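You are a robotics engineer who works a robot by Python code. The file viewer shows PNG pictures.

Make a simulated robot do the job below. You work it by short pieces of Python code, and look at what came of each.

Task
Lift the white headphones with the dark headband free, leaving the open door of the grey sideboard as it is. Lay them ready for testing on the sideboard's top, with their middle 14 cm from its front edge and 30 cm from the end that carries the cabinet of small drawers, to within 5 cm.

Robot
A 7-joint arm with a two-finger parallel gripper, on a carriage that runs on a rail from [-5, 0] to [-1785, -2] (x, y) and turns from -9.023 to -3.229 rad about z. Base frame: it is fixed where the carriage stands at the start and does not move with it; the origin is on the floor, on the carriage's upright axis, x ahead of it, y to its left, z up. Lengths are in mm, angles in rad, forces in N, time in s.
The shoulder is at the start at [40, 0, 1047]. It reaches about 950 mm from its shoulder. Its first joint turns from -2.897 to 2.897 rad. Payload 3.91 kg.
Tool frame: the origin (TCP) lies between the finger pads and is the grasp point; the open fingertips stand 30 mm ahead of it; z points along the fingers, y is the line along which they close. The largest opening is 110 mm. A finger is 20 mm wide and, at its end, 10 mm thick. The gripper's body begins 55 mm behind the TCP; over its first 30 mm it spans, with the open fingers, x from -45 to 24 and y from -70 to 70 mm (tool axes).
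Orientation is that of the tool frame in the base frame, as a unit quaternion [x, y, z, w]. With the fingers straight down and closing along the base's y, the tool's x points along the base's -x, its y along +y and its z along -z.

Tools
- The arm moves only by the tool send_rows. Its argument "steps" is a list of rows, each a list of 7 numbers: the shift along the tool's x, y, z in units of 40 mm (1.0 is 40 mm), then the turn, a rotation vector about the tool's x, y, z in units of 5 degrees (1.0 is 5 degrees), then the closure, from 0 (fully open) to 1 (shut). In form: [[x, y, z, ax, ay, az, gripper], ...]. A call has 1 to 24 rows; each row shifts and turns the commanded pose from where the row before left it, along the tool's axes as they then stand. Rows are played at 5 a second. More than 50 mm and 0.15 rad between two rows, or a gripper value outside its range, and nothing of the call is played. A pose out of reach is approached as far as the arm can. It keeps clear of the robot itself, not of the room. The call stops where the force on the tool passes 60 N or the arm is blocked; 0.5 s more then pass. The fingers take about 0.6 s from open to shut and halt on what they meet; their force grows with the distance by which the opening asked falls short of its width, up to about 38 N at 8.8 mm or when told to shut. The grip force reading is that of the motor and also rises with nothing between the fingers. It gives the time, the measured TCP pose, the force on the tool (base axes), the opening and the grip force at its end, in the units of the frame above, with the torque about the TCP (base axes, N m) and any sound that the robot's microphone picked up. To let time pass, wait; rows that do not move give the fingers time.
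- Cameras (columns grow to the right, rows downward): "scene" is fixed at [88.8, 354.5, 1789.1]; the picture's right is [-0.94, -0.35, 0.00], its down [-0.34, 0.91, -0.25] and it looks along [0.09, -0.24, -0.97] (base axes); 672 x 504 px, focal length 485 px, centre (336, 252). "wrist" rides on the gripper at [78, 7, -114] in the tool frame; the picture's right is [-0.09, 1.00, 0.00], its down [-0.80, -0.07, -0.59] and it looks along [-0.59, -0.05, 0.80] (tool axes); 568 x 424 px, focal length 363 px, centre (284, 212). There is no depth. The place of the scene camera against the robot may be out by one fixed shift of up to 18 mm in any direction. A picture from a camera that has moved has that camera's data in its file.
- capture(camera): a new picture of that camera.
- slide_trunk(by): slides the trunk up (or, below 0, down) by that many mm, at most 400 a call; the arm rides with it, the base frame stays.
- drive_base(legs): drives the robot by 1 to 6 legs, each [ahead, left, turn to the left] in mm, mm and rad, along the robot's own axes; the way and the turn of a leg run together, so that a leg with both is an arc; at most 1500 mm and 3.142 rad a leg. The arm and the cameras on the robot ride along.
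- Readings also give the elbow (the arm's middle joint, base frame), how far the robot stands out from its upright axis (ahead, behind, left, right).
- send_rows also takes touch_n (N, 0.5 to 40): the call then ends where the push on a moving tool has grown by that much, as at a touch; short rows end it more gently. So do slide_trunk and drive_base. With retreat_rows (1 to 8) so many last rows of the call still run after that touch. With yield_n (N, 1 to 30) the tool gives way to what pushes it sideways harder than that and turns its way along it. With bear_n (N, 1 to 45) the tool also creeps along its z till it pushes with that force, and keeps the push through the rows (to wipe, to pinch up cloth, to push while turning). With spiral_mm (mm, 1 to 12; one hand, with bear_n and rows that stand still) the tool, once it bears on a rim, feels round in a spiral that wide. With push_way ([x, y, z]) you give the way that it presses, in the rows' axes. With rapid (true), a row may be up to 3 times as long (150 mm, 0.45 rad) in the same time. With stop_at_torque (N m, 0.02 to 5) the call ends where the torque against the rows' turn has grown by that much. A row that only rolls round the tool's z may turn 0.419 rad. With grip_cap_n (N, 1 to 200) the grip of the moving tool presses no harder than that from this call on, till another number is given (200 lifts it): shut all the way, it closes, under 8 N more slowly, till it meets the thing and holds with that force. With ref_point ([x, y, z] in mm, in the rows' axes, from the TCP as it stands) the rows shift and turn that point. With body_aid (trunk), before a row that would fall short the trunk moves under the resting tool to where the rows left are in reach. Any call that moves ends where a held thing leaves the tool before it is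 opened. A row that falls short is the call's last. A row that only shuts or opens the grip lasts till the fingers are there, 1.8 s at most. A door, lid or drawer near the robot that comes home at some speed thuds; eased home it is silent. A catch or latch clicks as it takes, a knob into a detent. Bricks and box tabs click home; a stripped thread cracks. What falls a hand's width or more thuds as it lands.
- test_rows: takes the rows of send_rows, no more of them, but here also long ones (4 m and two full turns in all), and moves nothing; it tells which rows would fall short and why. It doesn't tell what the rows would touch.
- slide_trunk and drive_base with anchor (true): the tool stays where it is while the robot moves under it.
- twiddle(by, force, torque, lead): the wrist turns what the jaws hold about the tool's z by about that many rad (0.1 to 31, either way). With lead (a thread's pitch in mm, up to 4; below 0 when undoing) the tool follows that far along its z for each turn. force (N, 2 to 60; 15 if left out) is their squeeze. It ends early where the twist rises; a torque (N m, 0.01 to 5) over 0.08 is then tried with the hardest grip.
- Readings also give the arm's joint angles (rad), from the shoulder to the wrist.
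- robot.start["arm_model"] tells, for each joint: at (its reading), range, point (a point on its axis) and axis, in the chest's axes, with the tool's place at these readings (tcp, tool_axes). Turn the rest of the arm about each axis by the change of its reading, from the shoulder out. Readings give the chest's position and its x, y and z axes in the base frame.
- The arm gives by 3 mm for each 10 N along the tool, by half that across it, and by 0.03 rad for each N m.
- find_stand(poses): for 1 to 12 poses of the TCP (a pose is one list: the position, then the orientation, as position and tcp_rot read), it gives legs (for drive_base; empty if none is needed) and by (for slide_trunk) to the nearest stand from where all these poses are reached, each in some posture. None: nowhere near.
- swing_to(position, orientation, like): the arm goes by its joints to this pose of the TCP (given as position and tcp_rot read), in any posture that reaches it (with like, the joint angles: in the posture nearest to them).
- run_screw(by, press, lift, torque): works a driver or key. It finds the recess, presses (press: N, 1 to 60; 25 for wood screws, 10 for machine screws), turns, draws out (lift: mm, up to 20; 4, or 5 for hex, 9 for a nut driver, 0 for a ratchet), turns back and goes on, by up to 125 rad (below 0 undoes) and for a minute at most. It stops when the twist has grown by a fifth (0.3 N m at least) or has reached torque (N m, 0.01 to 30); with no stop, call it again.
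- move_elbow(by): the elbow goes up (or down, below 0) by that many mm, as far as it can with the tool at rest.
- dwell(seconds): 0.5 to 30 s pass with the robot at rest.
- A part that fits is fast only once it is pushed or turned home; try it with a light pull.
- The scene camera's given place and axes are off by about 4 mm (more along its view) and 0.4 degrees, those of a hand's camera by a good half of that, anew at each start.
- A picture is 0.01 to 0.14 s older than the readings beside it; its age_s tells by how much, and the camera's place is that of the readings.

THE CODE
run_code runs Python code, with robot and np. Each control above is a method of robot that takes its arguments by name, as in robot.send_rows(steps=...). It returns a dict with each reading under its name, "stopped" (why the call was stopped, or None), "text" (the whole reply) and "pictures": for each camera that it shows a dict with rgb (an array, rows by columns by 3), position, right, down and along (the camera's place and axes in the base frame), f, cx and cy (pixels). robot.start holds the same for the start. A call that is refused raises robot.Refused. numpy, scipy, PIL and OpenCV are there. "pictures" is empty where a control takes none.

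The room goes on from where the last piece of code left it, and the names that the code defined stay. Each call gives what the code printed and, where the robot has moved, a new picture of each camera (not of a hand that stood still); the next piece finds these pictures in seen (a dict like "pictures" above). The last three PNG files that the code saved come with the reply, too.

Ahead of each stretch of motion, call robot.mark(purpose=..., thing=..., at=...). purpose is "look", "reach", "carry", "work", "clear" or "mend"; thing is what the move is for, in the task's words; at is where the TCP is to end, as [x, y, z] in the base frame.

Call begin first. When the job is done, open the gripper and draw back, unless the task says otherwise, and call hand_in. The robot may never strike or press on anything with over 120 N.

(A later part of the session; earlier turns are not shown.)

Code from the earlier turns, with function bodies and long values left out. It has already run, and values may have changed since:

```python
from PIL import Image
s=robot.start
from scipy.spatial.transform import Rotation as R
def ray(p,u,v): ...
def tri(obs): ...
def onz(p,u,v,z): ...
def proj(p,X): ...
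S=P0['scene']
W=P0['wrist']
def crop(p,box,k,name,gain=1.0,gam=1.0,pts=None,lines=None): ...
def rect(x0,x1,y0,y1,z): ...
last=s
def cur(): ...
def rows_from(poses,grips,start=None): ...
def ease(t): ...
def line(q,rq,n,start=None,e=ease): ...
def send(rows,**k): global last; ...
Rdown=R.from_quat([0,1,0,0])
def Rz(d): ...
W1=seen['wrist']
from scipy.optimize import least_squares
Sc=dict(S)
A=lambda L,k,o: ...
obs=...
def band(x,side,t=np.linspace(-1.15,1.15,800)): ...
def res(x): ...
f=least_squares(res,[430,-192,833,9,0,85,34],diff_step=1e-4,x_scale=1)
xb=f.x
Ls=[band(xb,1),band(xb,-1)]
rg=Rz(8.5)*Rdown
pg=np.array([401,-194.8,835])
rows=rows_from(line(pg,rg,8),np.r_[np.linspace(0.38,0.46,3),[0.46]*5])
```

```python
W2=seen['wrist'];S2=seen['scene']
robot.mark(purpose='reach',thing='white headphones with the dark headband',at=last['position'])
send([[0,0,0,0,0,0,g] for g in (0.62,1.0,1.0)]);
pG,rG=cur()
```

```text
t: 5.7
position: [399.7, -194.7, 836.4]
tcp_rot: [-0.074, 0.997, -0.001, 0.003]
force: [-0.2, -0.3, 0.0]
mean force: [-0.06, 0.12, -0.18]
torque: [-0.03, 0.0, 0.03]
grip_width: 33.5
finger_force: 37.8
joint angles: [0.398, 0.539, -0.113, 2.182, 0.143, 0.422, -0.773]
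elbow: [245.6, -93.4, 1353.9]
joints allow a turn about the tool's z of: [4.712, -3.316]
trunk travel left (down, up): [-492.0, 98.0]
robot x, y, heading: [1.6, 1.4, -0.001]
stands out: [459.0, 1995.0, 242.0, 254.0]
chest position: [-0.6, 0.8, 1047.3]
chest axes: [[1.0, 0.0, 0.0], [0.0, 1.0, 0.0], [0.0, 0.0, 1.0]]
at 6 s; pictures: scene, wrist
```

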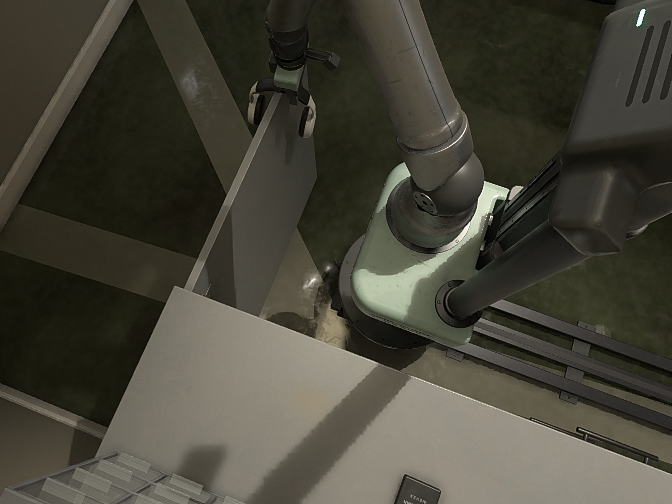

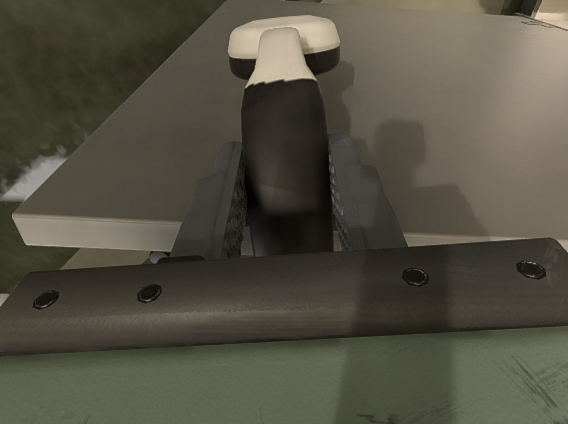

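```python
W3=seen['wrist']
crop(W2,(200,0,370,120),7,'a.png',1.2,0.7)
print(tri([(W1,200+848/7,132/7),(W2,340,45.5)]),tri([(W1,200+248/7,220/7),(W2,228.5,56)]))
print(tri([(W1,101,159),(W2,28,245),(W,61.5,56.5)]),tri([(W,53.5,36.5),(W1,93.8,134),(W2,12.5,214)]))
AM=s['arm_model']
def fk(q,chest=np.array([-0.6,0.8,1047.3])):
    T=np.eye(4);pts=[]
    for i in range(7):
        p=np.array(AM['point'][i]);a=np.array(AM['axis'][i]);pts.append(T[:3,:3]@p+T[:3,3]+chest)
        M=np.eye(4);M[:3,:3]=R.from_rotvec(a/np.linalg.norm(a)*(q[i]-AM['at'][i])).as_matrix();M[:3,3]=p-M[:3,:3]@p;T=T@M
    return T[:3,:3]@np.array(AM['tcp'])+T[:3,3]+chest,R.from_matrix(T[:3,:3]@np.array(AM['tool_axes']).T),np.array(pts)
rng=np.array(AM['range'])
def ik(p,r,q0):
    def e(q):
        a,b,_=fk(q);return np.r_[(a-p),300*(b*r.inv()).as_rotvec(),2*(q-q0)]
    f=least_squares(e,np.clip(q0,rng[:,0]+1e-3,rng[:,1]-1e-3),bounds=(rng[:,0],rng[:,1]));return f.x,np.linalg.norm(f.fun[:6])
def Rlay(psi,th): return Rz(psi-90)*R.from_euler('x',90-th,degrees=True)*Rdown
mid_t=np.array([-35.5,0,95.]);tgt=np.array([151,448,855+36.])
for psi in (125,135,150,165,180):
    r=Rlay(psi,18);p=tgt+[0,0,15]-r.apply(mid_t)
    way=[(pG+[0,0,235],rG),(np.array([400,150,1080.]),Rlay((98.5+psi)/2,55)),(p+[0,0,60],r),(p,r)]
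    q=np.array(last['joint angles']);st=cur()
    for w in way:
        for a,b in line(*w,6,start=st,e=lambda t:t): q,err=ik(a,b,q)
        st=w
    print(psi,p,q,round(err,1),fk(q)[2][[3,5]].round())
    print('   ',robot.test_rows(steps=rows_from(way,[1]*4))['text'])
```

```text
(array([ 378.255, -158.665,  676.823]), [0.6, 0.6]) (array([ 390.93 , -236.897,  670.901]), [0.2, 0.2])
(array([ 440.698, -311.837,  825.573]), [0.4, 0.2, 0.2]) (array([ 423.678, -312.338,  824.407]), [0.1, 0.5, 0.6])
125 [173.743 353.627 935.357] [-0.252  0.603  0.445  2.467  1.514  1.013 -1.435] 0.0 [[ 271.   77. 1341.]
 [ 286.  194.  999.]]
    every row is in reach
135 [189.785 359.01  935.357] [-0.238  0.653  0.462  2.317  1.242  1.045 -1.261] 0.0 [[ 286.   78. 1329.]
 [ 328.  221.  999.]]
    every row is in reach
150 [211.496 372.081 935.357] [-0.281  0.744  0.473  2.08   0.924  1.174 -1.061] 0.0 [[ 306.   95. 1304.]
 [ 380.  275.  999.]]
    every row is in reach
165 [229.084 390.325 935.357] [-0.364  0.846  0.48   1.835  0.692  1.356 -0.936] 0.0 [[ 320.  126. 1274.]
 [ 417.  340.  999.]]
    every row is in reach
180 [241.35  412.5   935.357] [-0.47   0.956  0.49   1.583  0.514  1.566 -0.869] 0.0 [[ 325.  166. 1239.]
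 [ 436.  413.  999.]]
    every row is in reach
at 6 s; pictures: scene, wrist, a.png
```

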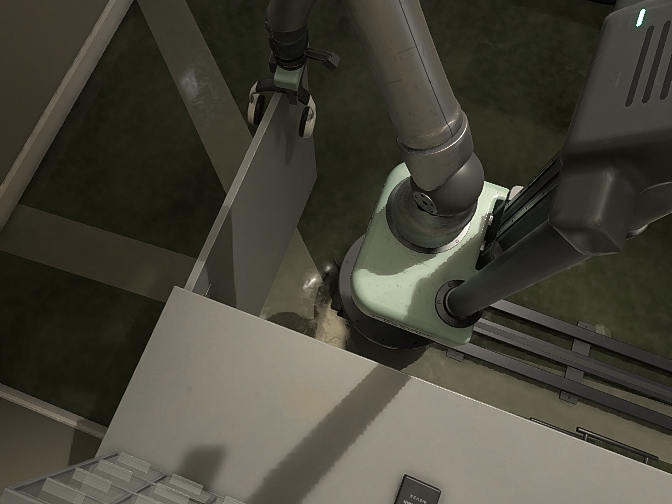

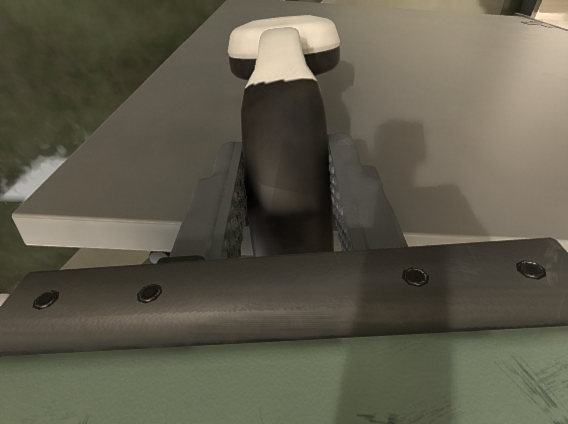

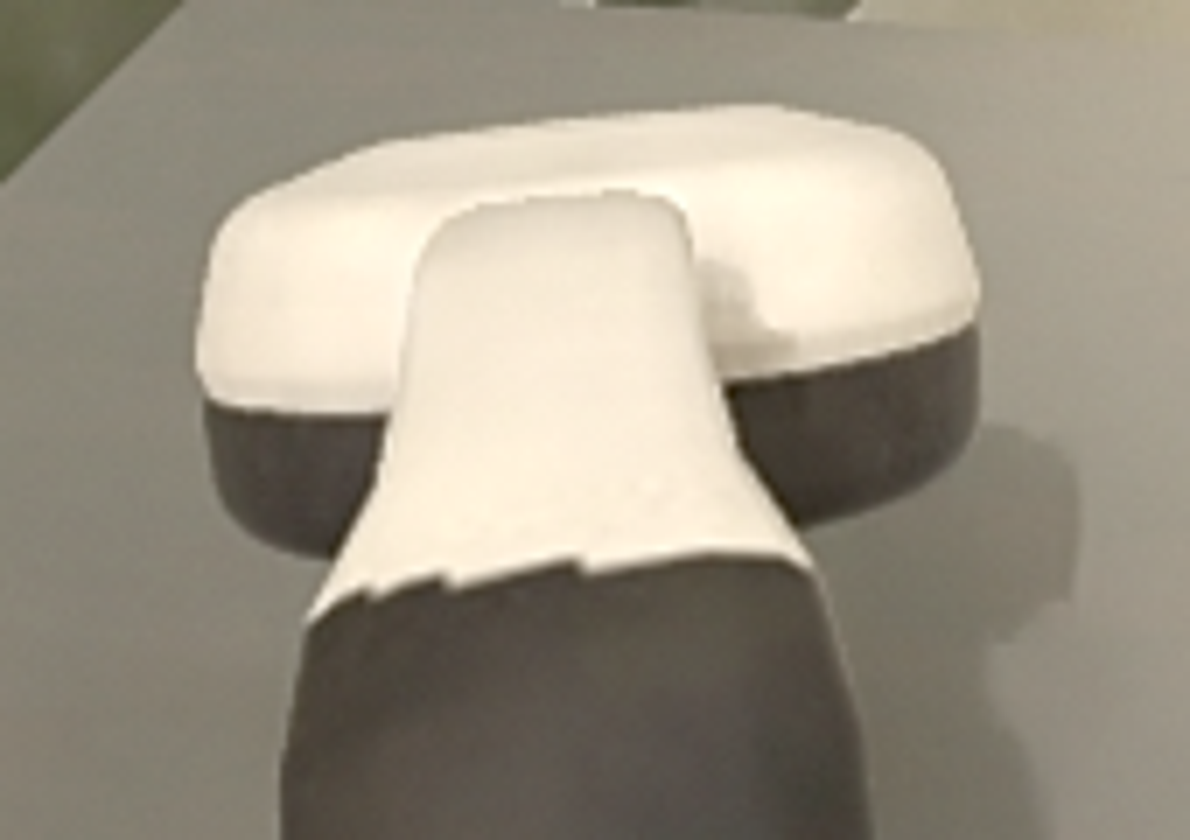

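```python
pl=pG+[0,0,255]
rows=rows_from(line(pl,rG,13),[1]*13)
print(robot.test_rows(steps=rows)['text'])
robot.mark(purpose='carry',thing='white headphones with the dark headband',at=pl.tolist())
send(rows);
```

```text
every row is in reach
t: 8.7
position: [403.1, -195.9, 1090.6]
tcp_rot: [-0.073, 0.997, -0.001, 0.001]
force: [-0.2, 0.8, -2.3]
torque: [-0.02, 0.09, -0.01]
grip_width: 33.5
finger_force: 38.5
joint angles: [0.328, 0.093, -0.175, 1.941, 0.017, 1.107, -0.656]
elbow: [104.2, -31.4, 1424.2]
joints allow a turn about the tool's z of: [3.665, -2.269]
trunk travel left (down, up): [-492.0, 98.0]
robot x, y, heading: [1.6, 1.4, -0.001]
stands out: [457.0, 1995.0, 242.0, 254.0]
chest position: [-0.6, 0.8, 1047.3]
chest axes: [[1.0, 0.0, -0.0001], [0.0, 1.0, 0.0], [0.0001, 0.0, 1.0]]
at 9 s; pictures: scene, wrist
```

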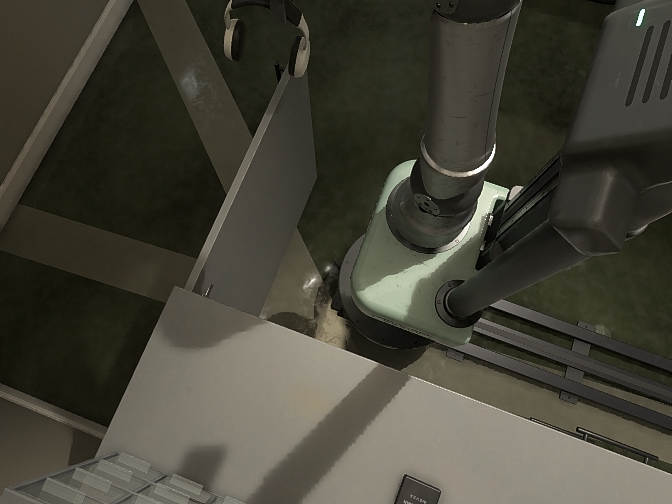

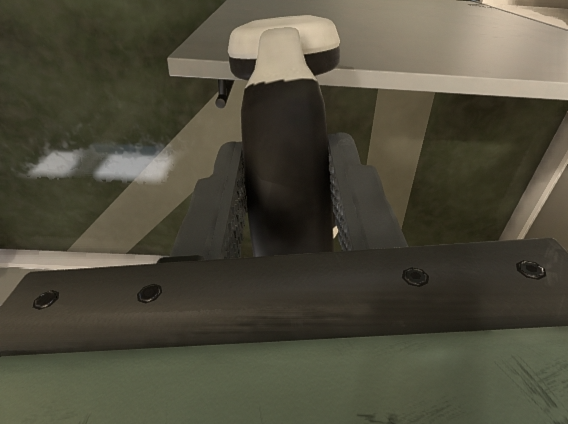

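```python
S4=seen['scene'];W4=seen['wrist'];p4,r4=cur()
def fix(p):
    q=dict(p);q['position']=p['position']+np.array([5,8,0]);return q
def intool(c,p,r):
    q=dict(c);q['position']=r.inv().apply(c['position']-p)
    for k in('right','down','along'):q[k]=r.inv().apply(c[k])
    return q
print('door corner now',onz(W4,167.5,57.5,825))
def cup(x,zc,a,b,tilt):
    t=np.linspace(0,2*np.pi,40);return np.stack([x+np.sin(tilt)*b*np.sin(t),a*np.cos(t),zc+np.cos(tilt)*b*np.sin(t)],1)
cups=[cup(15,160,39,45,-0.2),cup(-88,160,39,45,0.2)]
bands=[rG.inv().apply(band(xb,sd,np.linspace(-1.2,1.2,20))-pG) for sd in(1,-1)]
crop(fix(S4),(210,0,330,100),9,'a.png',1.3,0.7,lines=[p4+r4.apply(c) for c in cups+bands])
crop(Sc,(235,60,335,150),10,'b.png',1.3,0.7,lines=[pG+rG.apply(c) for c in cups+bands])
crop(W,(130,0,280,120),7,'c.png',1.2,0.7,lines=[pG+rG.apply(c) for c in cups+bands])
```

```text
door corner now [ 422.599 -310.506  825.   ]
at 9 s; pictures: a.png, b.png, c.png
```

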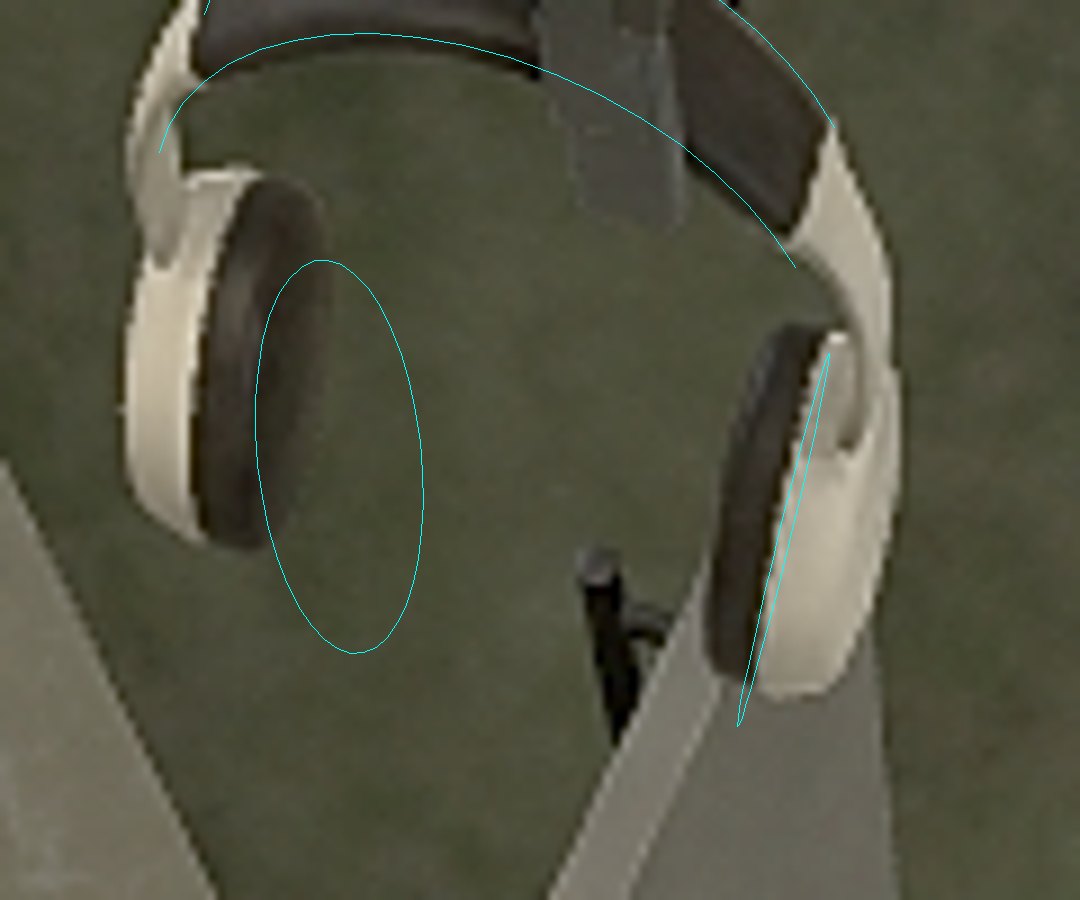

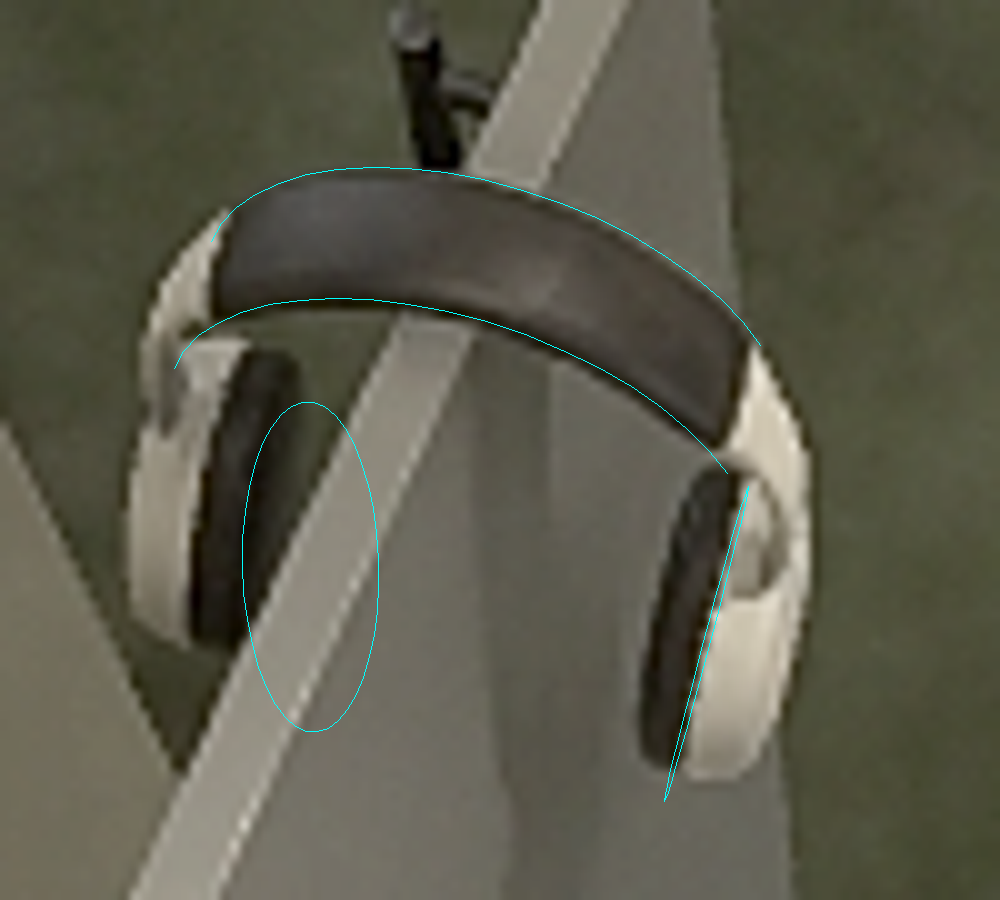

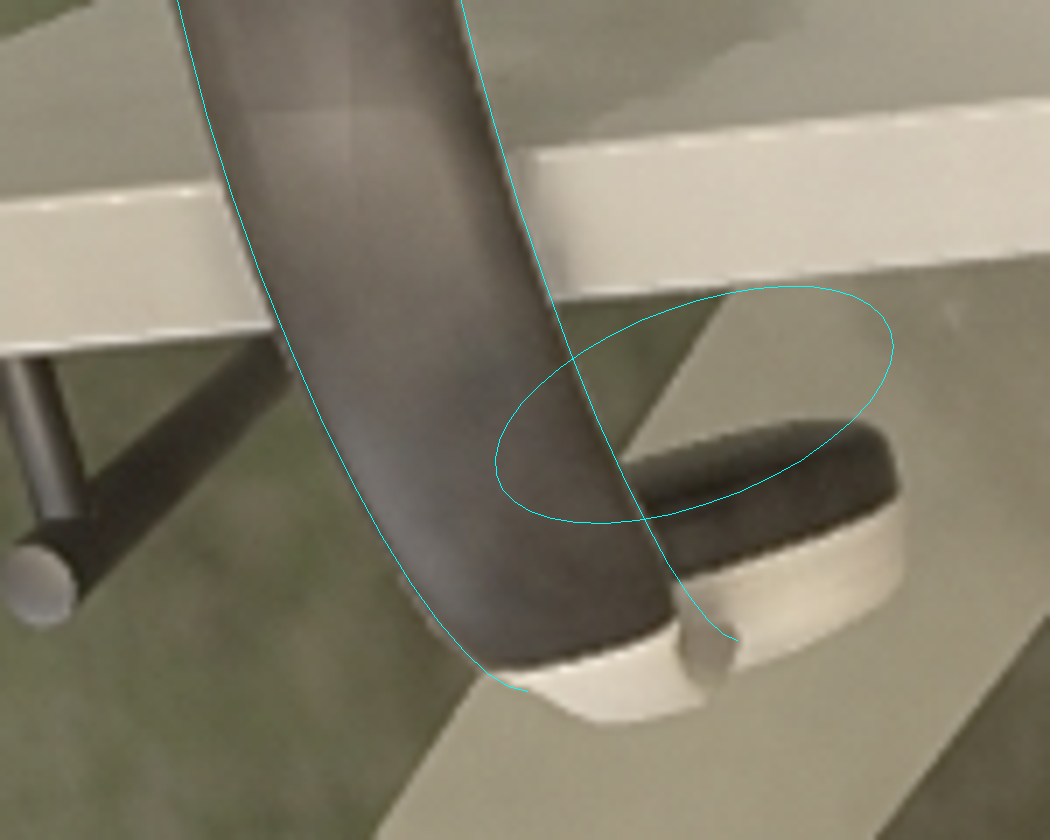

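```python
cups=[cup(19,148,37,42,-0.22),cup(-108,136,37,42,0.0)]
hp=np.vstack(cups+bands+[cups[0]+[22,0,0],cups[1]-[22,0,0]])
mid_t=np.array([-41,0,98.])
rL=Rlay(180,16);pH=np.array([246,407,1000.])
def trap(t,a=0.22):
    v=1/(1-a)
    return v*t*t/(2*a) if t<a else (1-v*(1-t)**2/(2*a) if t>1-a else v*(t-a/2))
def bez(P,t): return (1-t)**3*P[0]+3*t*(1-t)**2*P[1]+3*t*t*(1-t)*P[2]+t**3*P[3]
Pb=np.array([p4,[430,60,1105],[420,350,1075],pH])
poses=[]
for i in range(1,25):
    t=trap(i/24)
    poses.append((bez(Pb,t),Rlay(98.4+(180-98.4)*t**1.4,90-74*t)))
q=np.array(last['joint angles'])
def segd(P,a,b):
    t=np.clip((P-a)@(b-a)/((b-a)@(b-a)),0,1);return np.linalg.norm(P-a-t[:,None]*(b-a),axis=1).min()
for p,r in poses[1::2]:
    q,err=ik(p,r,q);J=fk(q)[2];H=p+r.apply(hp)
    print(p.round(),'low',H[:,2].min().round(),'ymax',H[:,1].max().round(),'arm',segd(H,J[1],J[3]).round(),segd(H,J[0]-[0,0,200],J[1]).round(),q.round(2),round(err,1))
rows=rows_from(poses,[1]*24)
a=np.array(rows);print(np.linalg.norm(a[:,:3],axis=1).max()*40,np.linalg.norm(a[:,3:6],axis=1).max()*5)
print(robot.test_rows(steps=rows)['text'])
```

```text
[ 405. -180. 1091.] low 902.0 ymax -120.0 arm 359.0 350.0 [ 0.32  0.09 -0.16  1.94  0.04  1.13 -0.65] 0.0
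[ 409. -133. 1093.] low 905.0 ymax -59.0 arm 340.0 331.0 [ 0.28  0.07 -0.12  1.96  0.1   1.17 -0.63] 0.0
[ 413.  -56. 1094.] low 909.0 ymax 45.0 arm 321.0 314.0 [ 0.21  0.07 -0.05  1.98  0.22  1.23 -0.62] 0.0
[ 414.   26. 1092.] low 914.0 ymax 156.0 arm 318.0 313.0 [ 0.14  0.09  0.03  1.98  0.34  1.27 -0.63] 0.0
[ 410.  106. 1087.] low 918.0 ymax 261.0 arm 328.0 325.0 [ 0.06  0.15  0.12  1.96  0.45  1.31 -0.65] 0.0
[ 400.  180. 1079.] low 921.0 ymax 356.0 arm 343.0 343.0 [-0.01  0.24  0.2   1.92  0.53  1.35 -0.68] 0.0
[ 383.  248. 1068.] low 924.0 ymax 435.0 arm 357.0 362.0 [-0.09  0.35  0.29  1.85  0.59  1.4  -0.72] 0.0
[ 358.  307. 1053.] low 925.0 ymax 495.0 arm 362.0 377.0 [-0.17  0.49  0.36  1.77  0.61  1.46 -0.75] 0.0
[ 325.  355. 1036.] low 926.0 ymax 532.0 arm 359.0 383.0 [-0.26  0.63  0.43  1.69  0.61  1.53 -0.77] 0.0
[ 285.  389. 1017.] low 924.0 ymax 544.0 arm 349.0 379.0 [-0.35  0.76  0.48  1.62  0.59  1.61 -0.79] 0.0
[ 256.  403. 1004.] low 923.0 ymax 540.0 arm 338.0 372.0 [-0.41  0.83  0.51  1.6   0.57  1.65 -0.81] 0.0
[ 246.  407. 1000.] low 922.0 ymax 537.0 arm 334.0 368.0 [-0.43  0.86  0.52  1.59  0.56  1.67 -0.81] 0.0
41.450038233003724 6.8925165327367335
every row is in reach
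at 9 s; pictures: scene, wrist
```

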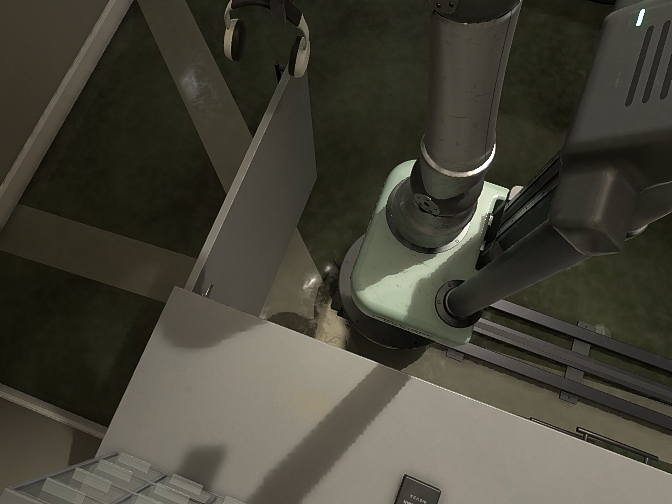

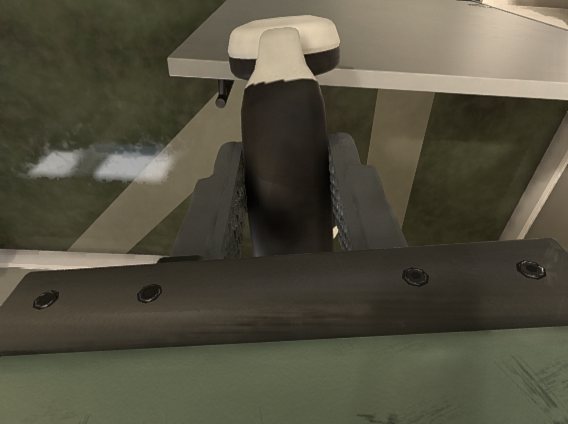

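```python
robot.mark(purpose='carry',thing='white headphones with the dark headband',at=pH.tolist())
send(rows);
```

```text
t: 13.8
position: [244.0, 406.3, 1000.0]
tcp_rot: [0.565, -0.564, -0.426, 0.425]
force: [0.2, 0.5, -1.9]
torque: [-0.06, -0.24, 0.02]
grip_width: 33.5
finger_force: 38.3
joint angles: [-0.44, 0.846, 0.515, 1.599, 0.572, 1.667, -0.819]
elbow: [309.3, 145.7, 1276.4]
joints allow a turn about the tool's z of: [4.189, -3.491]
trunk travel left (down, up): [-492.0, 98.0]
robot x, y, heading: [1.6, 1.4, -0.001]
stands out: [493.0, 1995.0, 461.0, 209.0]
chest position: [-0.5, 0.9, 1047.3]
chest axes: [[1.0, 0.0, -0.0001], [0.0, 1.0, -0.0001], [0.0001, 0.0001, 1.0]]
at 14 s; pictures: scene, wrist
```

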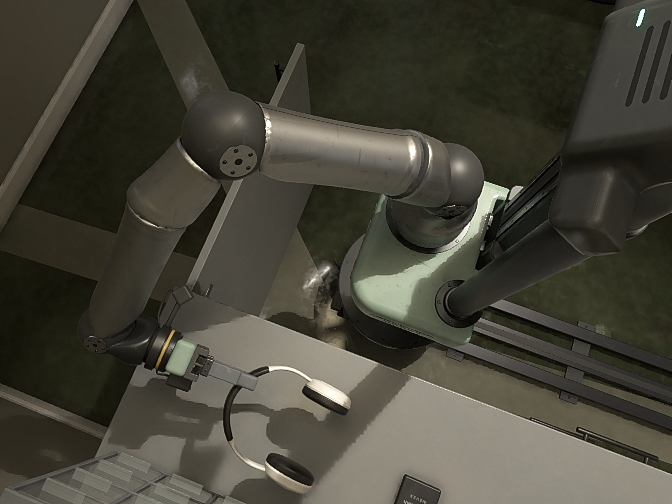

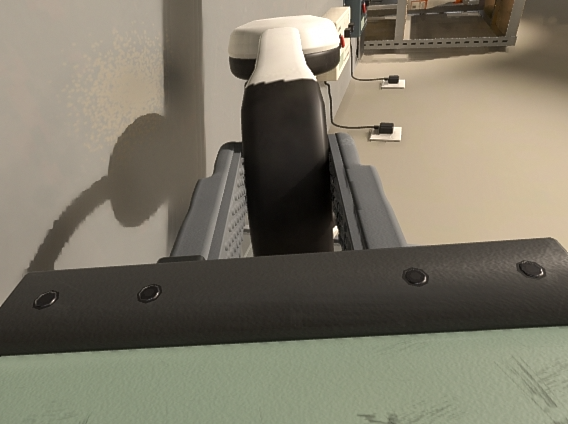

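```python
S5=fix(seen['scene']);W5=seen['wrist'];p5,r5=cur()
fing=[np.array([[-10,27,-55],[-10,27,30],[10,27,30],[10,27,-55.]]),np.array(rect(-45,24,-70,70,-55.))]
crop(S5,(130,310,370,504),5,'a.png',1.2,0.8,lines=[p5+r5.apply(c) for c in cups+bands+fing],pts=[p5+r5.apply(mid_t)])
crop(W5,(0,0,568,300),2,'b.png',1.1,0.9)
T5=intool(S5,p5,r5)
def ony(c,u,v,y=0):
    o,d=ray(c,u,v);return o+d*(y-o[1])/d[1]
for n,uv in dict(apex=(223,410),c1b=(351,406),c1t=(303,386),c2b=(312,487),c2t=(265,460),c1o=(331,384),c2o=(281,486)).items(): print(n,ony(T5,*uv))
```

```text
apex [-61.104   0.      2.526]
c1b [ 12.02    0.    196.302]
c1t [ 14.722   0.    107.98 ]
c2b [-124.565    0.     179.534]
c2t [-109.469    0.      92.879]
c1o [ 33.486   0.    151.142]
c2o [-137.533    0.     131.485]
at 14 s; pictures: a.png, b.png
```

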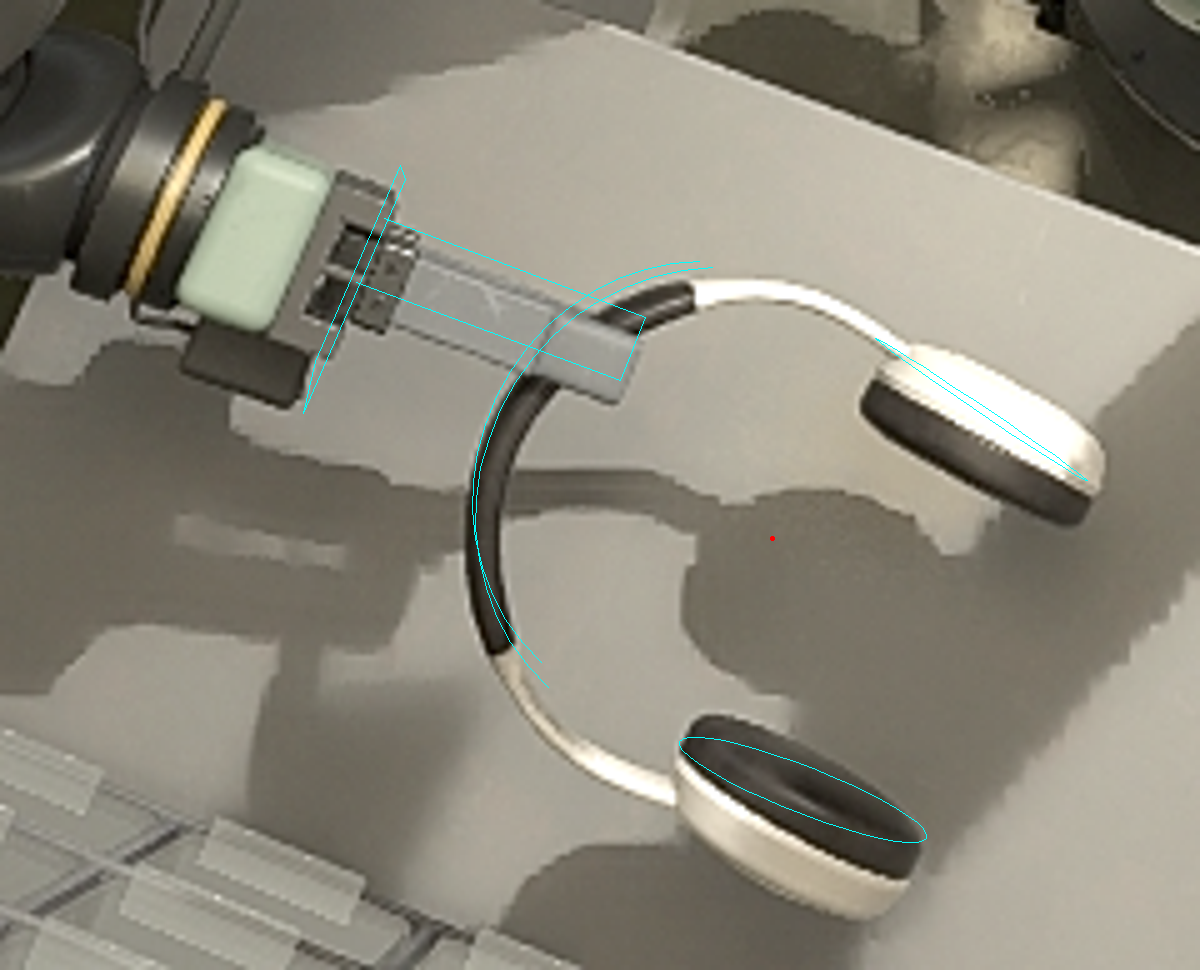

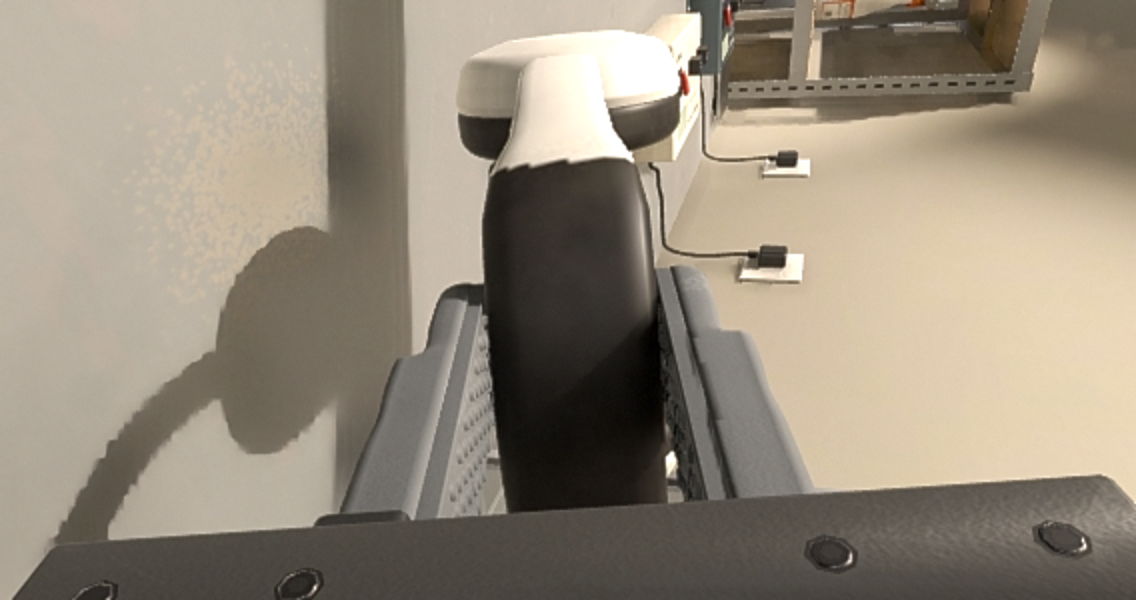

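```python
def fix(p):
    q=dict(p);q['position']=p['position']+np.array([5,1,0]);return q
S5=fix(seen['scene']);Sc=fix(S)
print(tri([(W5,108.5,176),(S5,276,410.6)]),tri([(W5,109.5,199),(S5,269.4,417)]))
sh=[(108.5,176),(110,156),(120,132),(140,117),(160,114),(165,201),(155,214),(138,226),(120,222),(109.5,199),(80,214),(62,240),(52,268)]
crop(S5,(220,380,340,460),9,'a.png',1.2,0.8,lines=[[onz(W5,u,v,z) for u,v in sh] for z in (850,)])
for z in (848,855):print(onz(Sc,174.7,285.7,z),onz(Sc,671,475.5,z),onz(Sc,95,457,z))
# finger profile (near side, x_t=+10) in the tool frame
TW=intool(W5,p5,r5)
def onx(c,u,v,x):
    o,d=ray(c,u,v);return o+d*(x-o[0])/d[0]
for uv in [(222,144),(215,160),(212,176),(199,180),(190,207),(171,255),(158,260)]: print(onx(TW,*uv,10))
print('body',onx(TW,30,271,24),onx(TW,550,237,24))
```

```text
(array([177.738, 447.31 , 850.87 ]), [0.5, 0.5]) (array([184.883, 461.927, 850.724]), [0.5, 0.5])
[453.542 300.295 848.   ] [-526.16   301.894  848.   ] [453.536 635.521 848.   ]
[450.866 300.706 855.   ] [-521.549  302.292  855.   ] [450.86  633.438 855.   ]
[ 10.    -25.267  32.096]
[ 10.    -26.146  17.557]
[ 10.    -25.326   4.763]
[ 10.    -29.912   2.513]
[ 10.    -29.676 -14.877]
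[ 10.    -30.251 -38.26 ]
[ 10.    -33.545 -39.999]
body [ 24.    -54.383 -56.114] [ 24.     59.587 -55.868]
at 14 s; pictures: a.png
```

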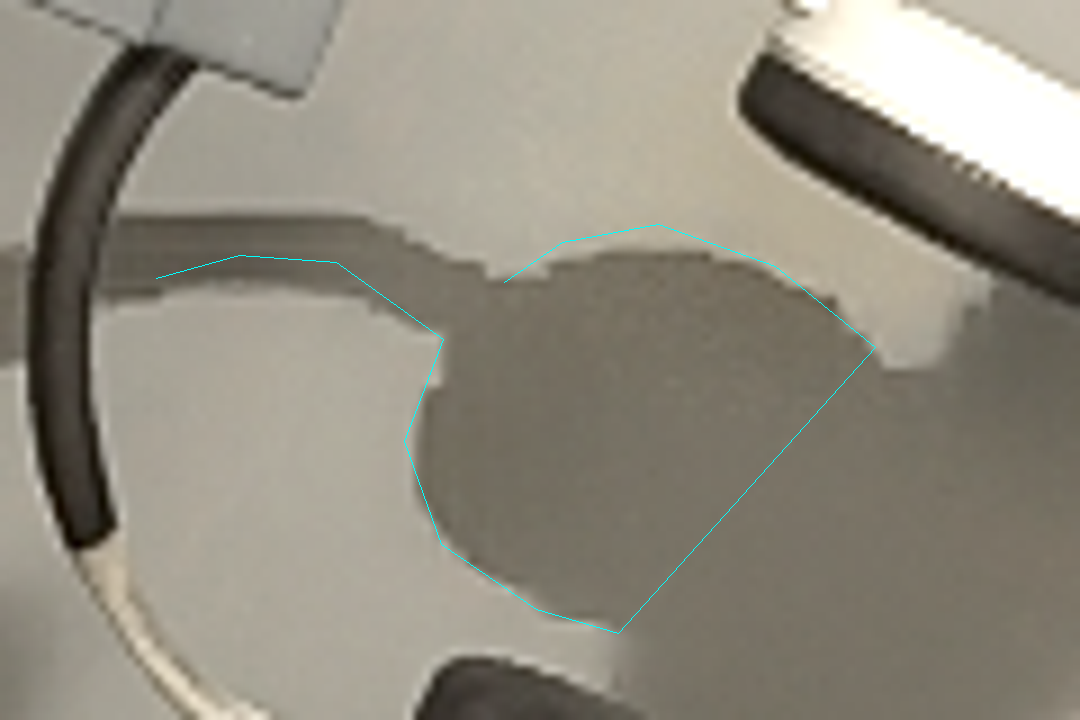

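```python
rL2=rL*R.from_euler('z',1.9,degrees=True)
robot.mark(purpose='carry',thing='white headphones with the dark headband',at=[231,401,928])
rows=rows_from(line([231,401,940],rL2,6),[1]*6)
send(rows)
p,r=cur()
rows=rows_from(line(p+[0,0,-22.5],r,15,e=lambda t:t),[1]*15)
send(rows,touch_n=1.5);
```

```text
t: 15.3
position: [230.9, 402.2, 940.5]
tcp_rot: [-0.557, 0.573, 0.415, -0.434]
force: [0.7, -0.7, -3.2]
torque: [-0.07, -0.23, 0.04]
grip_width: 33.5
finger_force: 38.1
joint angles: [-0.464, 0.935, 0.489, 1.634, 0.532, 1.574, -0.855]
elbow: [324.5, 161.5, 1247.0]
joints allow a turn about the tool's z of: [4.189, -3.316]
trunk travel left (down, up): [-492.0, 98.0]
robot x, y, heading: [1.6, 1.4, -0.001]
stands out: [480.0, 1995.0, 459.0, 209.0]
chest position: [-0.6, 0.9, 1047.3]
chest axes: [[1.0, 0.0, 0.0], [0.0, 1.0, -0.0001], [0.0, 0.0001, 1.0]]
t: 18.1
position: [229.8, 402.4, 927.4]
tcp_rot: [-0.557, 0.572, 0.415, -0.435]
force: [-0.1, -0.5, -2.1]
torque: [-0.03, -0.19, -0.04]
grip_width: 33.5
finger_force: 37.9
joint angles: [-0.468, 0.962, 0.485, 1.628, 0.524, 1.559, -0.866]
elbow: [327.8, 164.3, 1235.9]
joints allow a turn about the tool's z of: [4.189, -3.316]
trunk travel left (down, up): [-492.0, 98.0]
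robot x, y, heading: [1.6, 1.4, -0.001]
stands out: [480.0, 1995.0, 459.0, 209.0]
chest position: [-0.6, 0.9, 1047.3]
chest axes: [[1.0, 0.0, -0.0001], [0.0, 1.0, -0.0001], [0.0001, 0.0001, 1.0]]
stopped in row 11: the force on the tool changed by as much as was asked; the commanded pose now lies on the row's line, as far along as the tool got
at 18 s; pictures: scene, wrist
```

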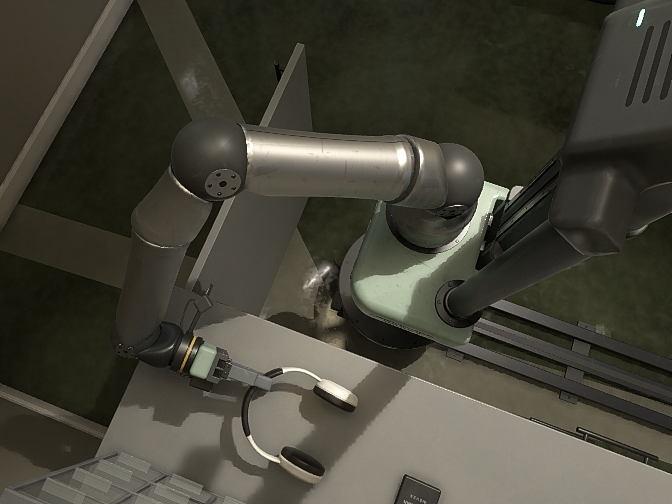

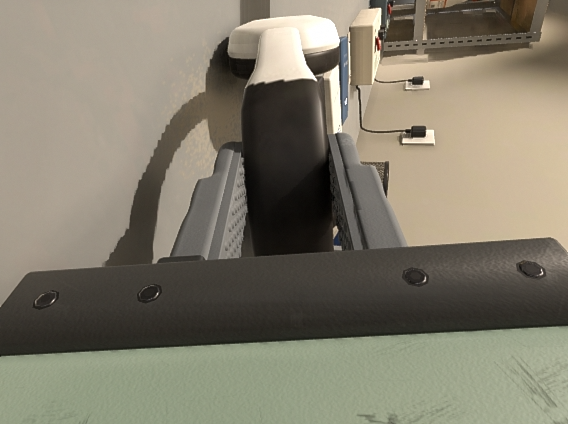

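```python
p,r=cur();pT,rT=p,r
robot.mark(purpose='carry',thing='white headphones with the dark headband',at=(p+[0,0,-3]).tolist())
g=[0.72,0.66,0.59,0.51,0.43,0.35,0.27,0.19,0.11,0.05,0.0]
poses=line(p+[0,0,-3],r,3);poses+= [poses[-1]]*8
send(rows_from(poses,g));
```

```text
t: 20.6
position: [231.6, 402.4, 923.0]
tcp_rot: [-0.556, 0.573, 0.417, -0.434]
force: [1.1, 0.3, 0.1]
mean force: [0.29, -0.05, -0.39]
torque: [-0.01, -0.03, -0.01]
grip_width: 109.9
finger_force: 0.1
joint angles: [-0.466, 0.967, 0.482, 1.627, 0.522, 1.555, -0.867]
elbow: [324.5, 165.4, 1237.4]
joints allow a turn about the tool's z of: [4.189, -3.316]
trunk travel left (down, up): [-492.0, 98.0]
robot x, y, heading: [1.6, 1.4, -0.001]
stands out: [481.0, 1995.0, 458.0, 209.0]
chest position: [-0.6, 0.8, 1047.3]
chest axes: [[1.0, 0.0, 0.0], [0.0, 1.0, 0.0], [0.0, 0.0, 1.0]]
at 21 s; pictures: scene, wrist
```

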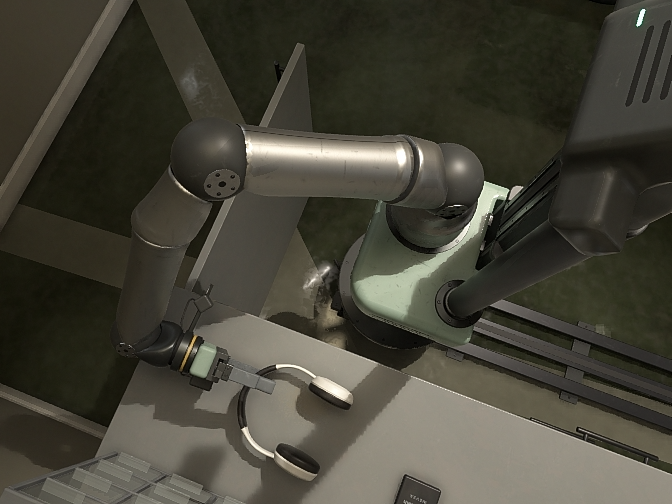

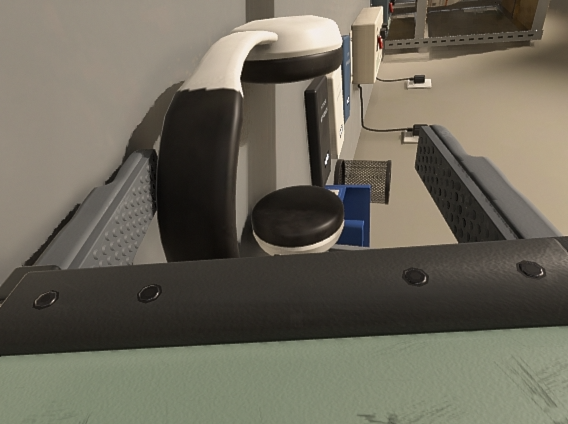

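```python
p,r=cur()
robot.mark(purpose='clear',thing='white headphones with the dark headband',at=(p+[52,0,1]).tolist())
send(rows_from(line(p+[52,0,1],r,12,e=trap),[0]*12));
```

```text
t: 23.4
position: [281.7, 401.1, 925.9]
tcp_rot: [-0.557, 0.573, 0.417, -0.434]
force: [0.1, -0.1, 0.5]
torque: [-0.04, 0.0, 0.01]
grip_width: 109.9
finger_force: 0.0
joint angles: [-0.445, 1.025, 0.463, 1.468, 0.482, 1.672, -0.841]
elbow: [343.4, 165.2, 1217.4]
joints allow a turn about the tool's z of: [4.189, -3.316]
trunk travel left (down, up): [-492.0, 98.0]
robot x, y, heading: [1.6, 1.4, -0.001]
stands out: [532.0, 1995.0, 458.0, 209.0]
chest position: [-0.6, 0.9, 1047.3]
chest axes: [[1.0, 0.0, -0.0001], [0.0, 1.0, -0.0001], [0.0001, 0.0001, 1.0]]
at 23 s; pictures: scene, wrist
```

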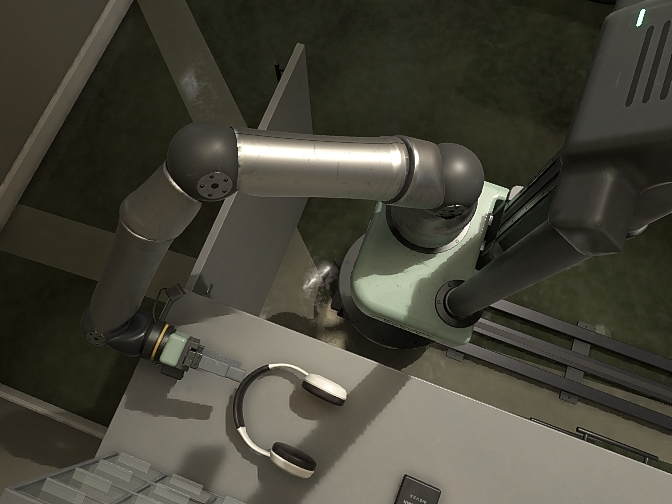

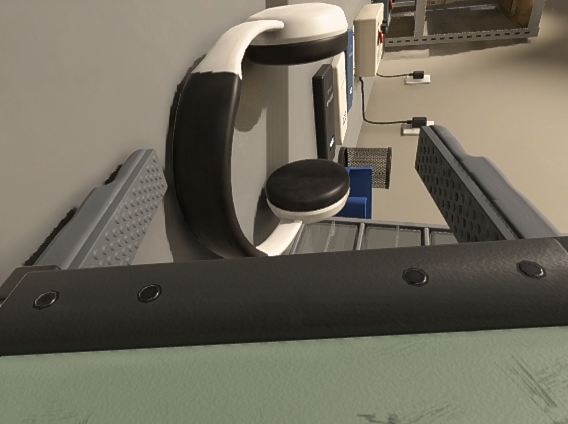

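```python
S6=fix(seen['scene'])
corner=onz(Sc,174.7,285.7,849)
apex=onz(S6,234,404,870);c1=onz(S6,324,391,886);c2=onz(S6,292,460,886);b1=onz(S6,346,401,892);b2=onz(S6,315,471,892)
m=(apex+(b1+b2)/2)/2;com=apex+((c1+c2)/2-apex)*0.77
for n,v in(('box middle',m),('mass middle',com)):print(n,v,'from end',corner[0]-v[0],'from front',v[1]-corner[1])
t=np.linspace(0,2*np.pi,50)
crop(S6,(150,270,400,504),4,'a.png',1.2,0.8,pts=[m,com],lines=[np.stack([corner[0]-300+50*np.cos(t),corner[1]+140+50*np.sin(t),880+0*t],1)])
```

```text
box middle [160.184 454.345 881.   ] from end 292.9755656106494 from front 153.99083289159825
mass middle [144.109 449.319 882.32 ] from end 309.05090003178725 from front 148.96532910342137
at 23 s; pictures: a.png
```

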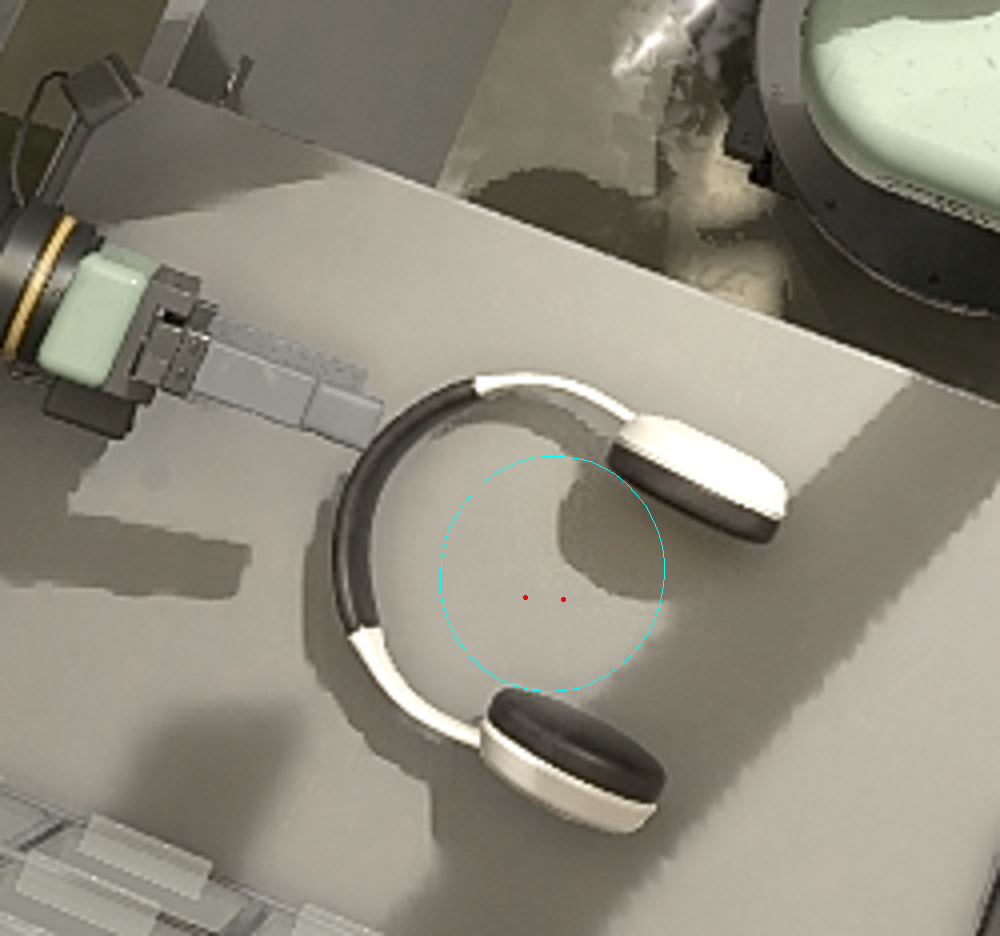

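```python
p,r=cur();pe=p+[55,-35,125]
rows=rows_from(line(pe,Rlay(172,28),8),[0]*8)
tx=robot.test_rows(steps=rows)['text'];print(tx)
if 'every row is in reach' in tx:
    robot.mark(purpose='clear',thing='white headphones with the dark headband',at=pe.tolist())
    send(rows)
    S7=robot.capture(camera='scene')['pictures']['scene']
    Image.fromarray(np.hstack([S['rgb'][30:80,265:325],S7['rgb'][30:80,265:325]])).resize((960,400),Image.BICUBIC).save('door.png')
```

```text
every row is in reach
t: 25.5
position: [337.2, 365.4, 1051.8]
tcp_rot: [-0.563, 0.647, 0.388, -0.338]
force: [0.0, 0.9, -0.4]
torque: [0.01, -0.02, 0.0]
grip_width: 109.9
finger_force: 0.1
joint angles: [-0.318, 0.723, 0.461, 1.492, 0.501, 1.719, -0.761]
elbow: [296.1, 100.7, 1310.1]
joints allow a turn about the tool's z of: [4.014, -3.491]
trunk travel left (down, up): [-492.0, 98.0]
robot x, y, heading: [1.6, 1.4, -0.001]
stands out: [576.0, 1995.0, 406.0, 209.0]
chest position: [-0.7, 0.8, 1047.3]
chest axes: [[1.0, 0.0, 0.0001], [0.0, 1.0, 0.0], [-0.0001, 0.0, 1.0]]
at 25 s; pictures: scene, wrist, door.png
```

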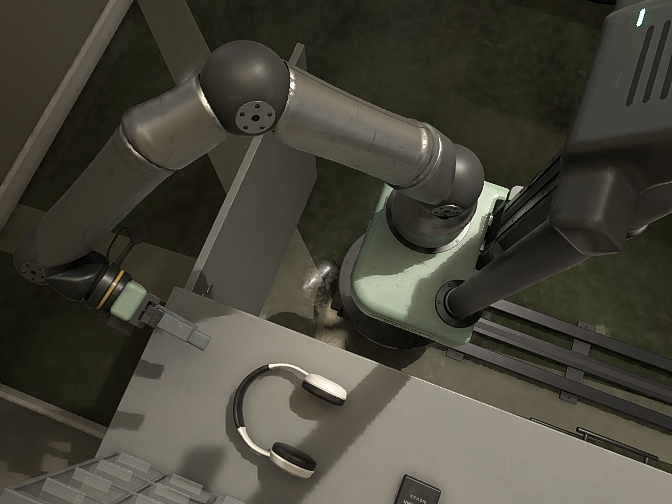

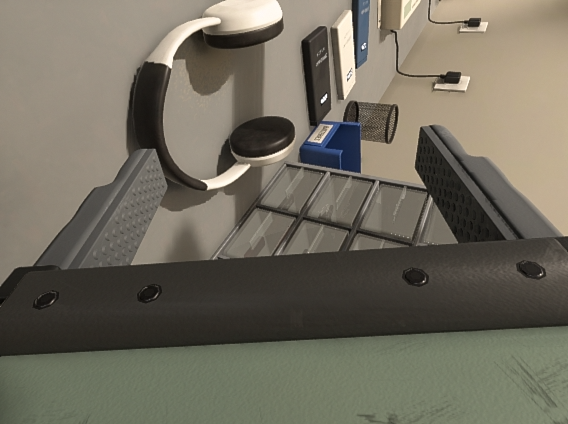

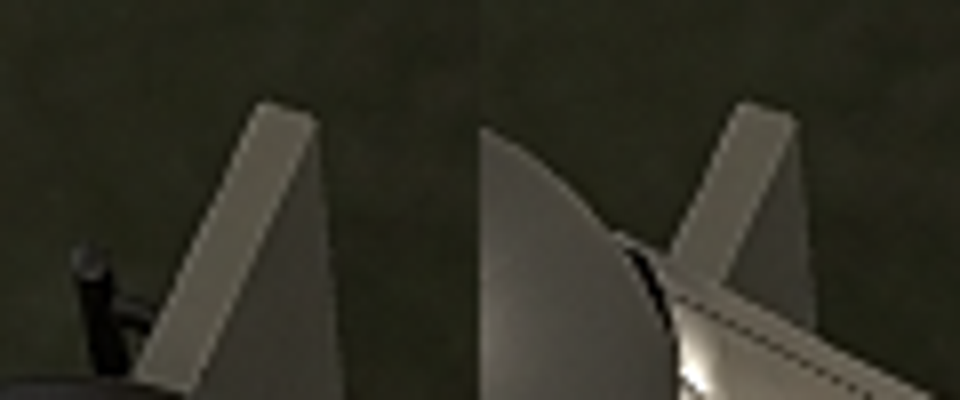

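Request:
hand_in()

```text
Handed in.
```

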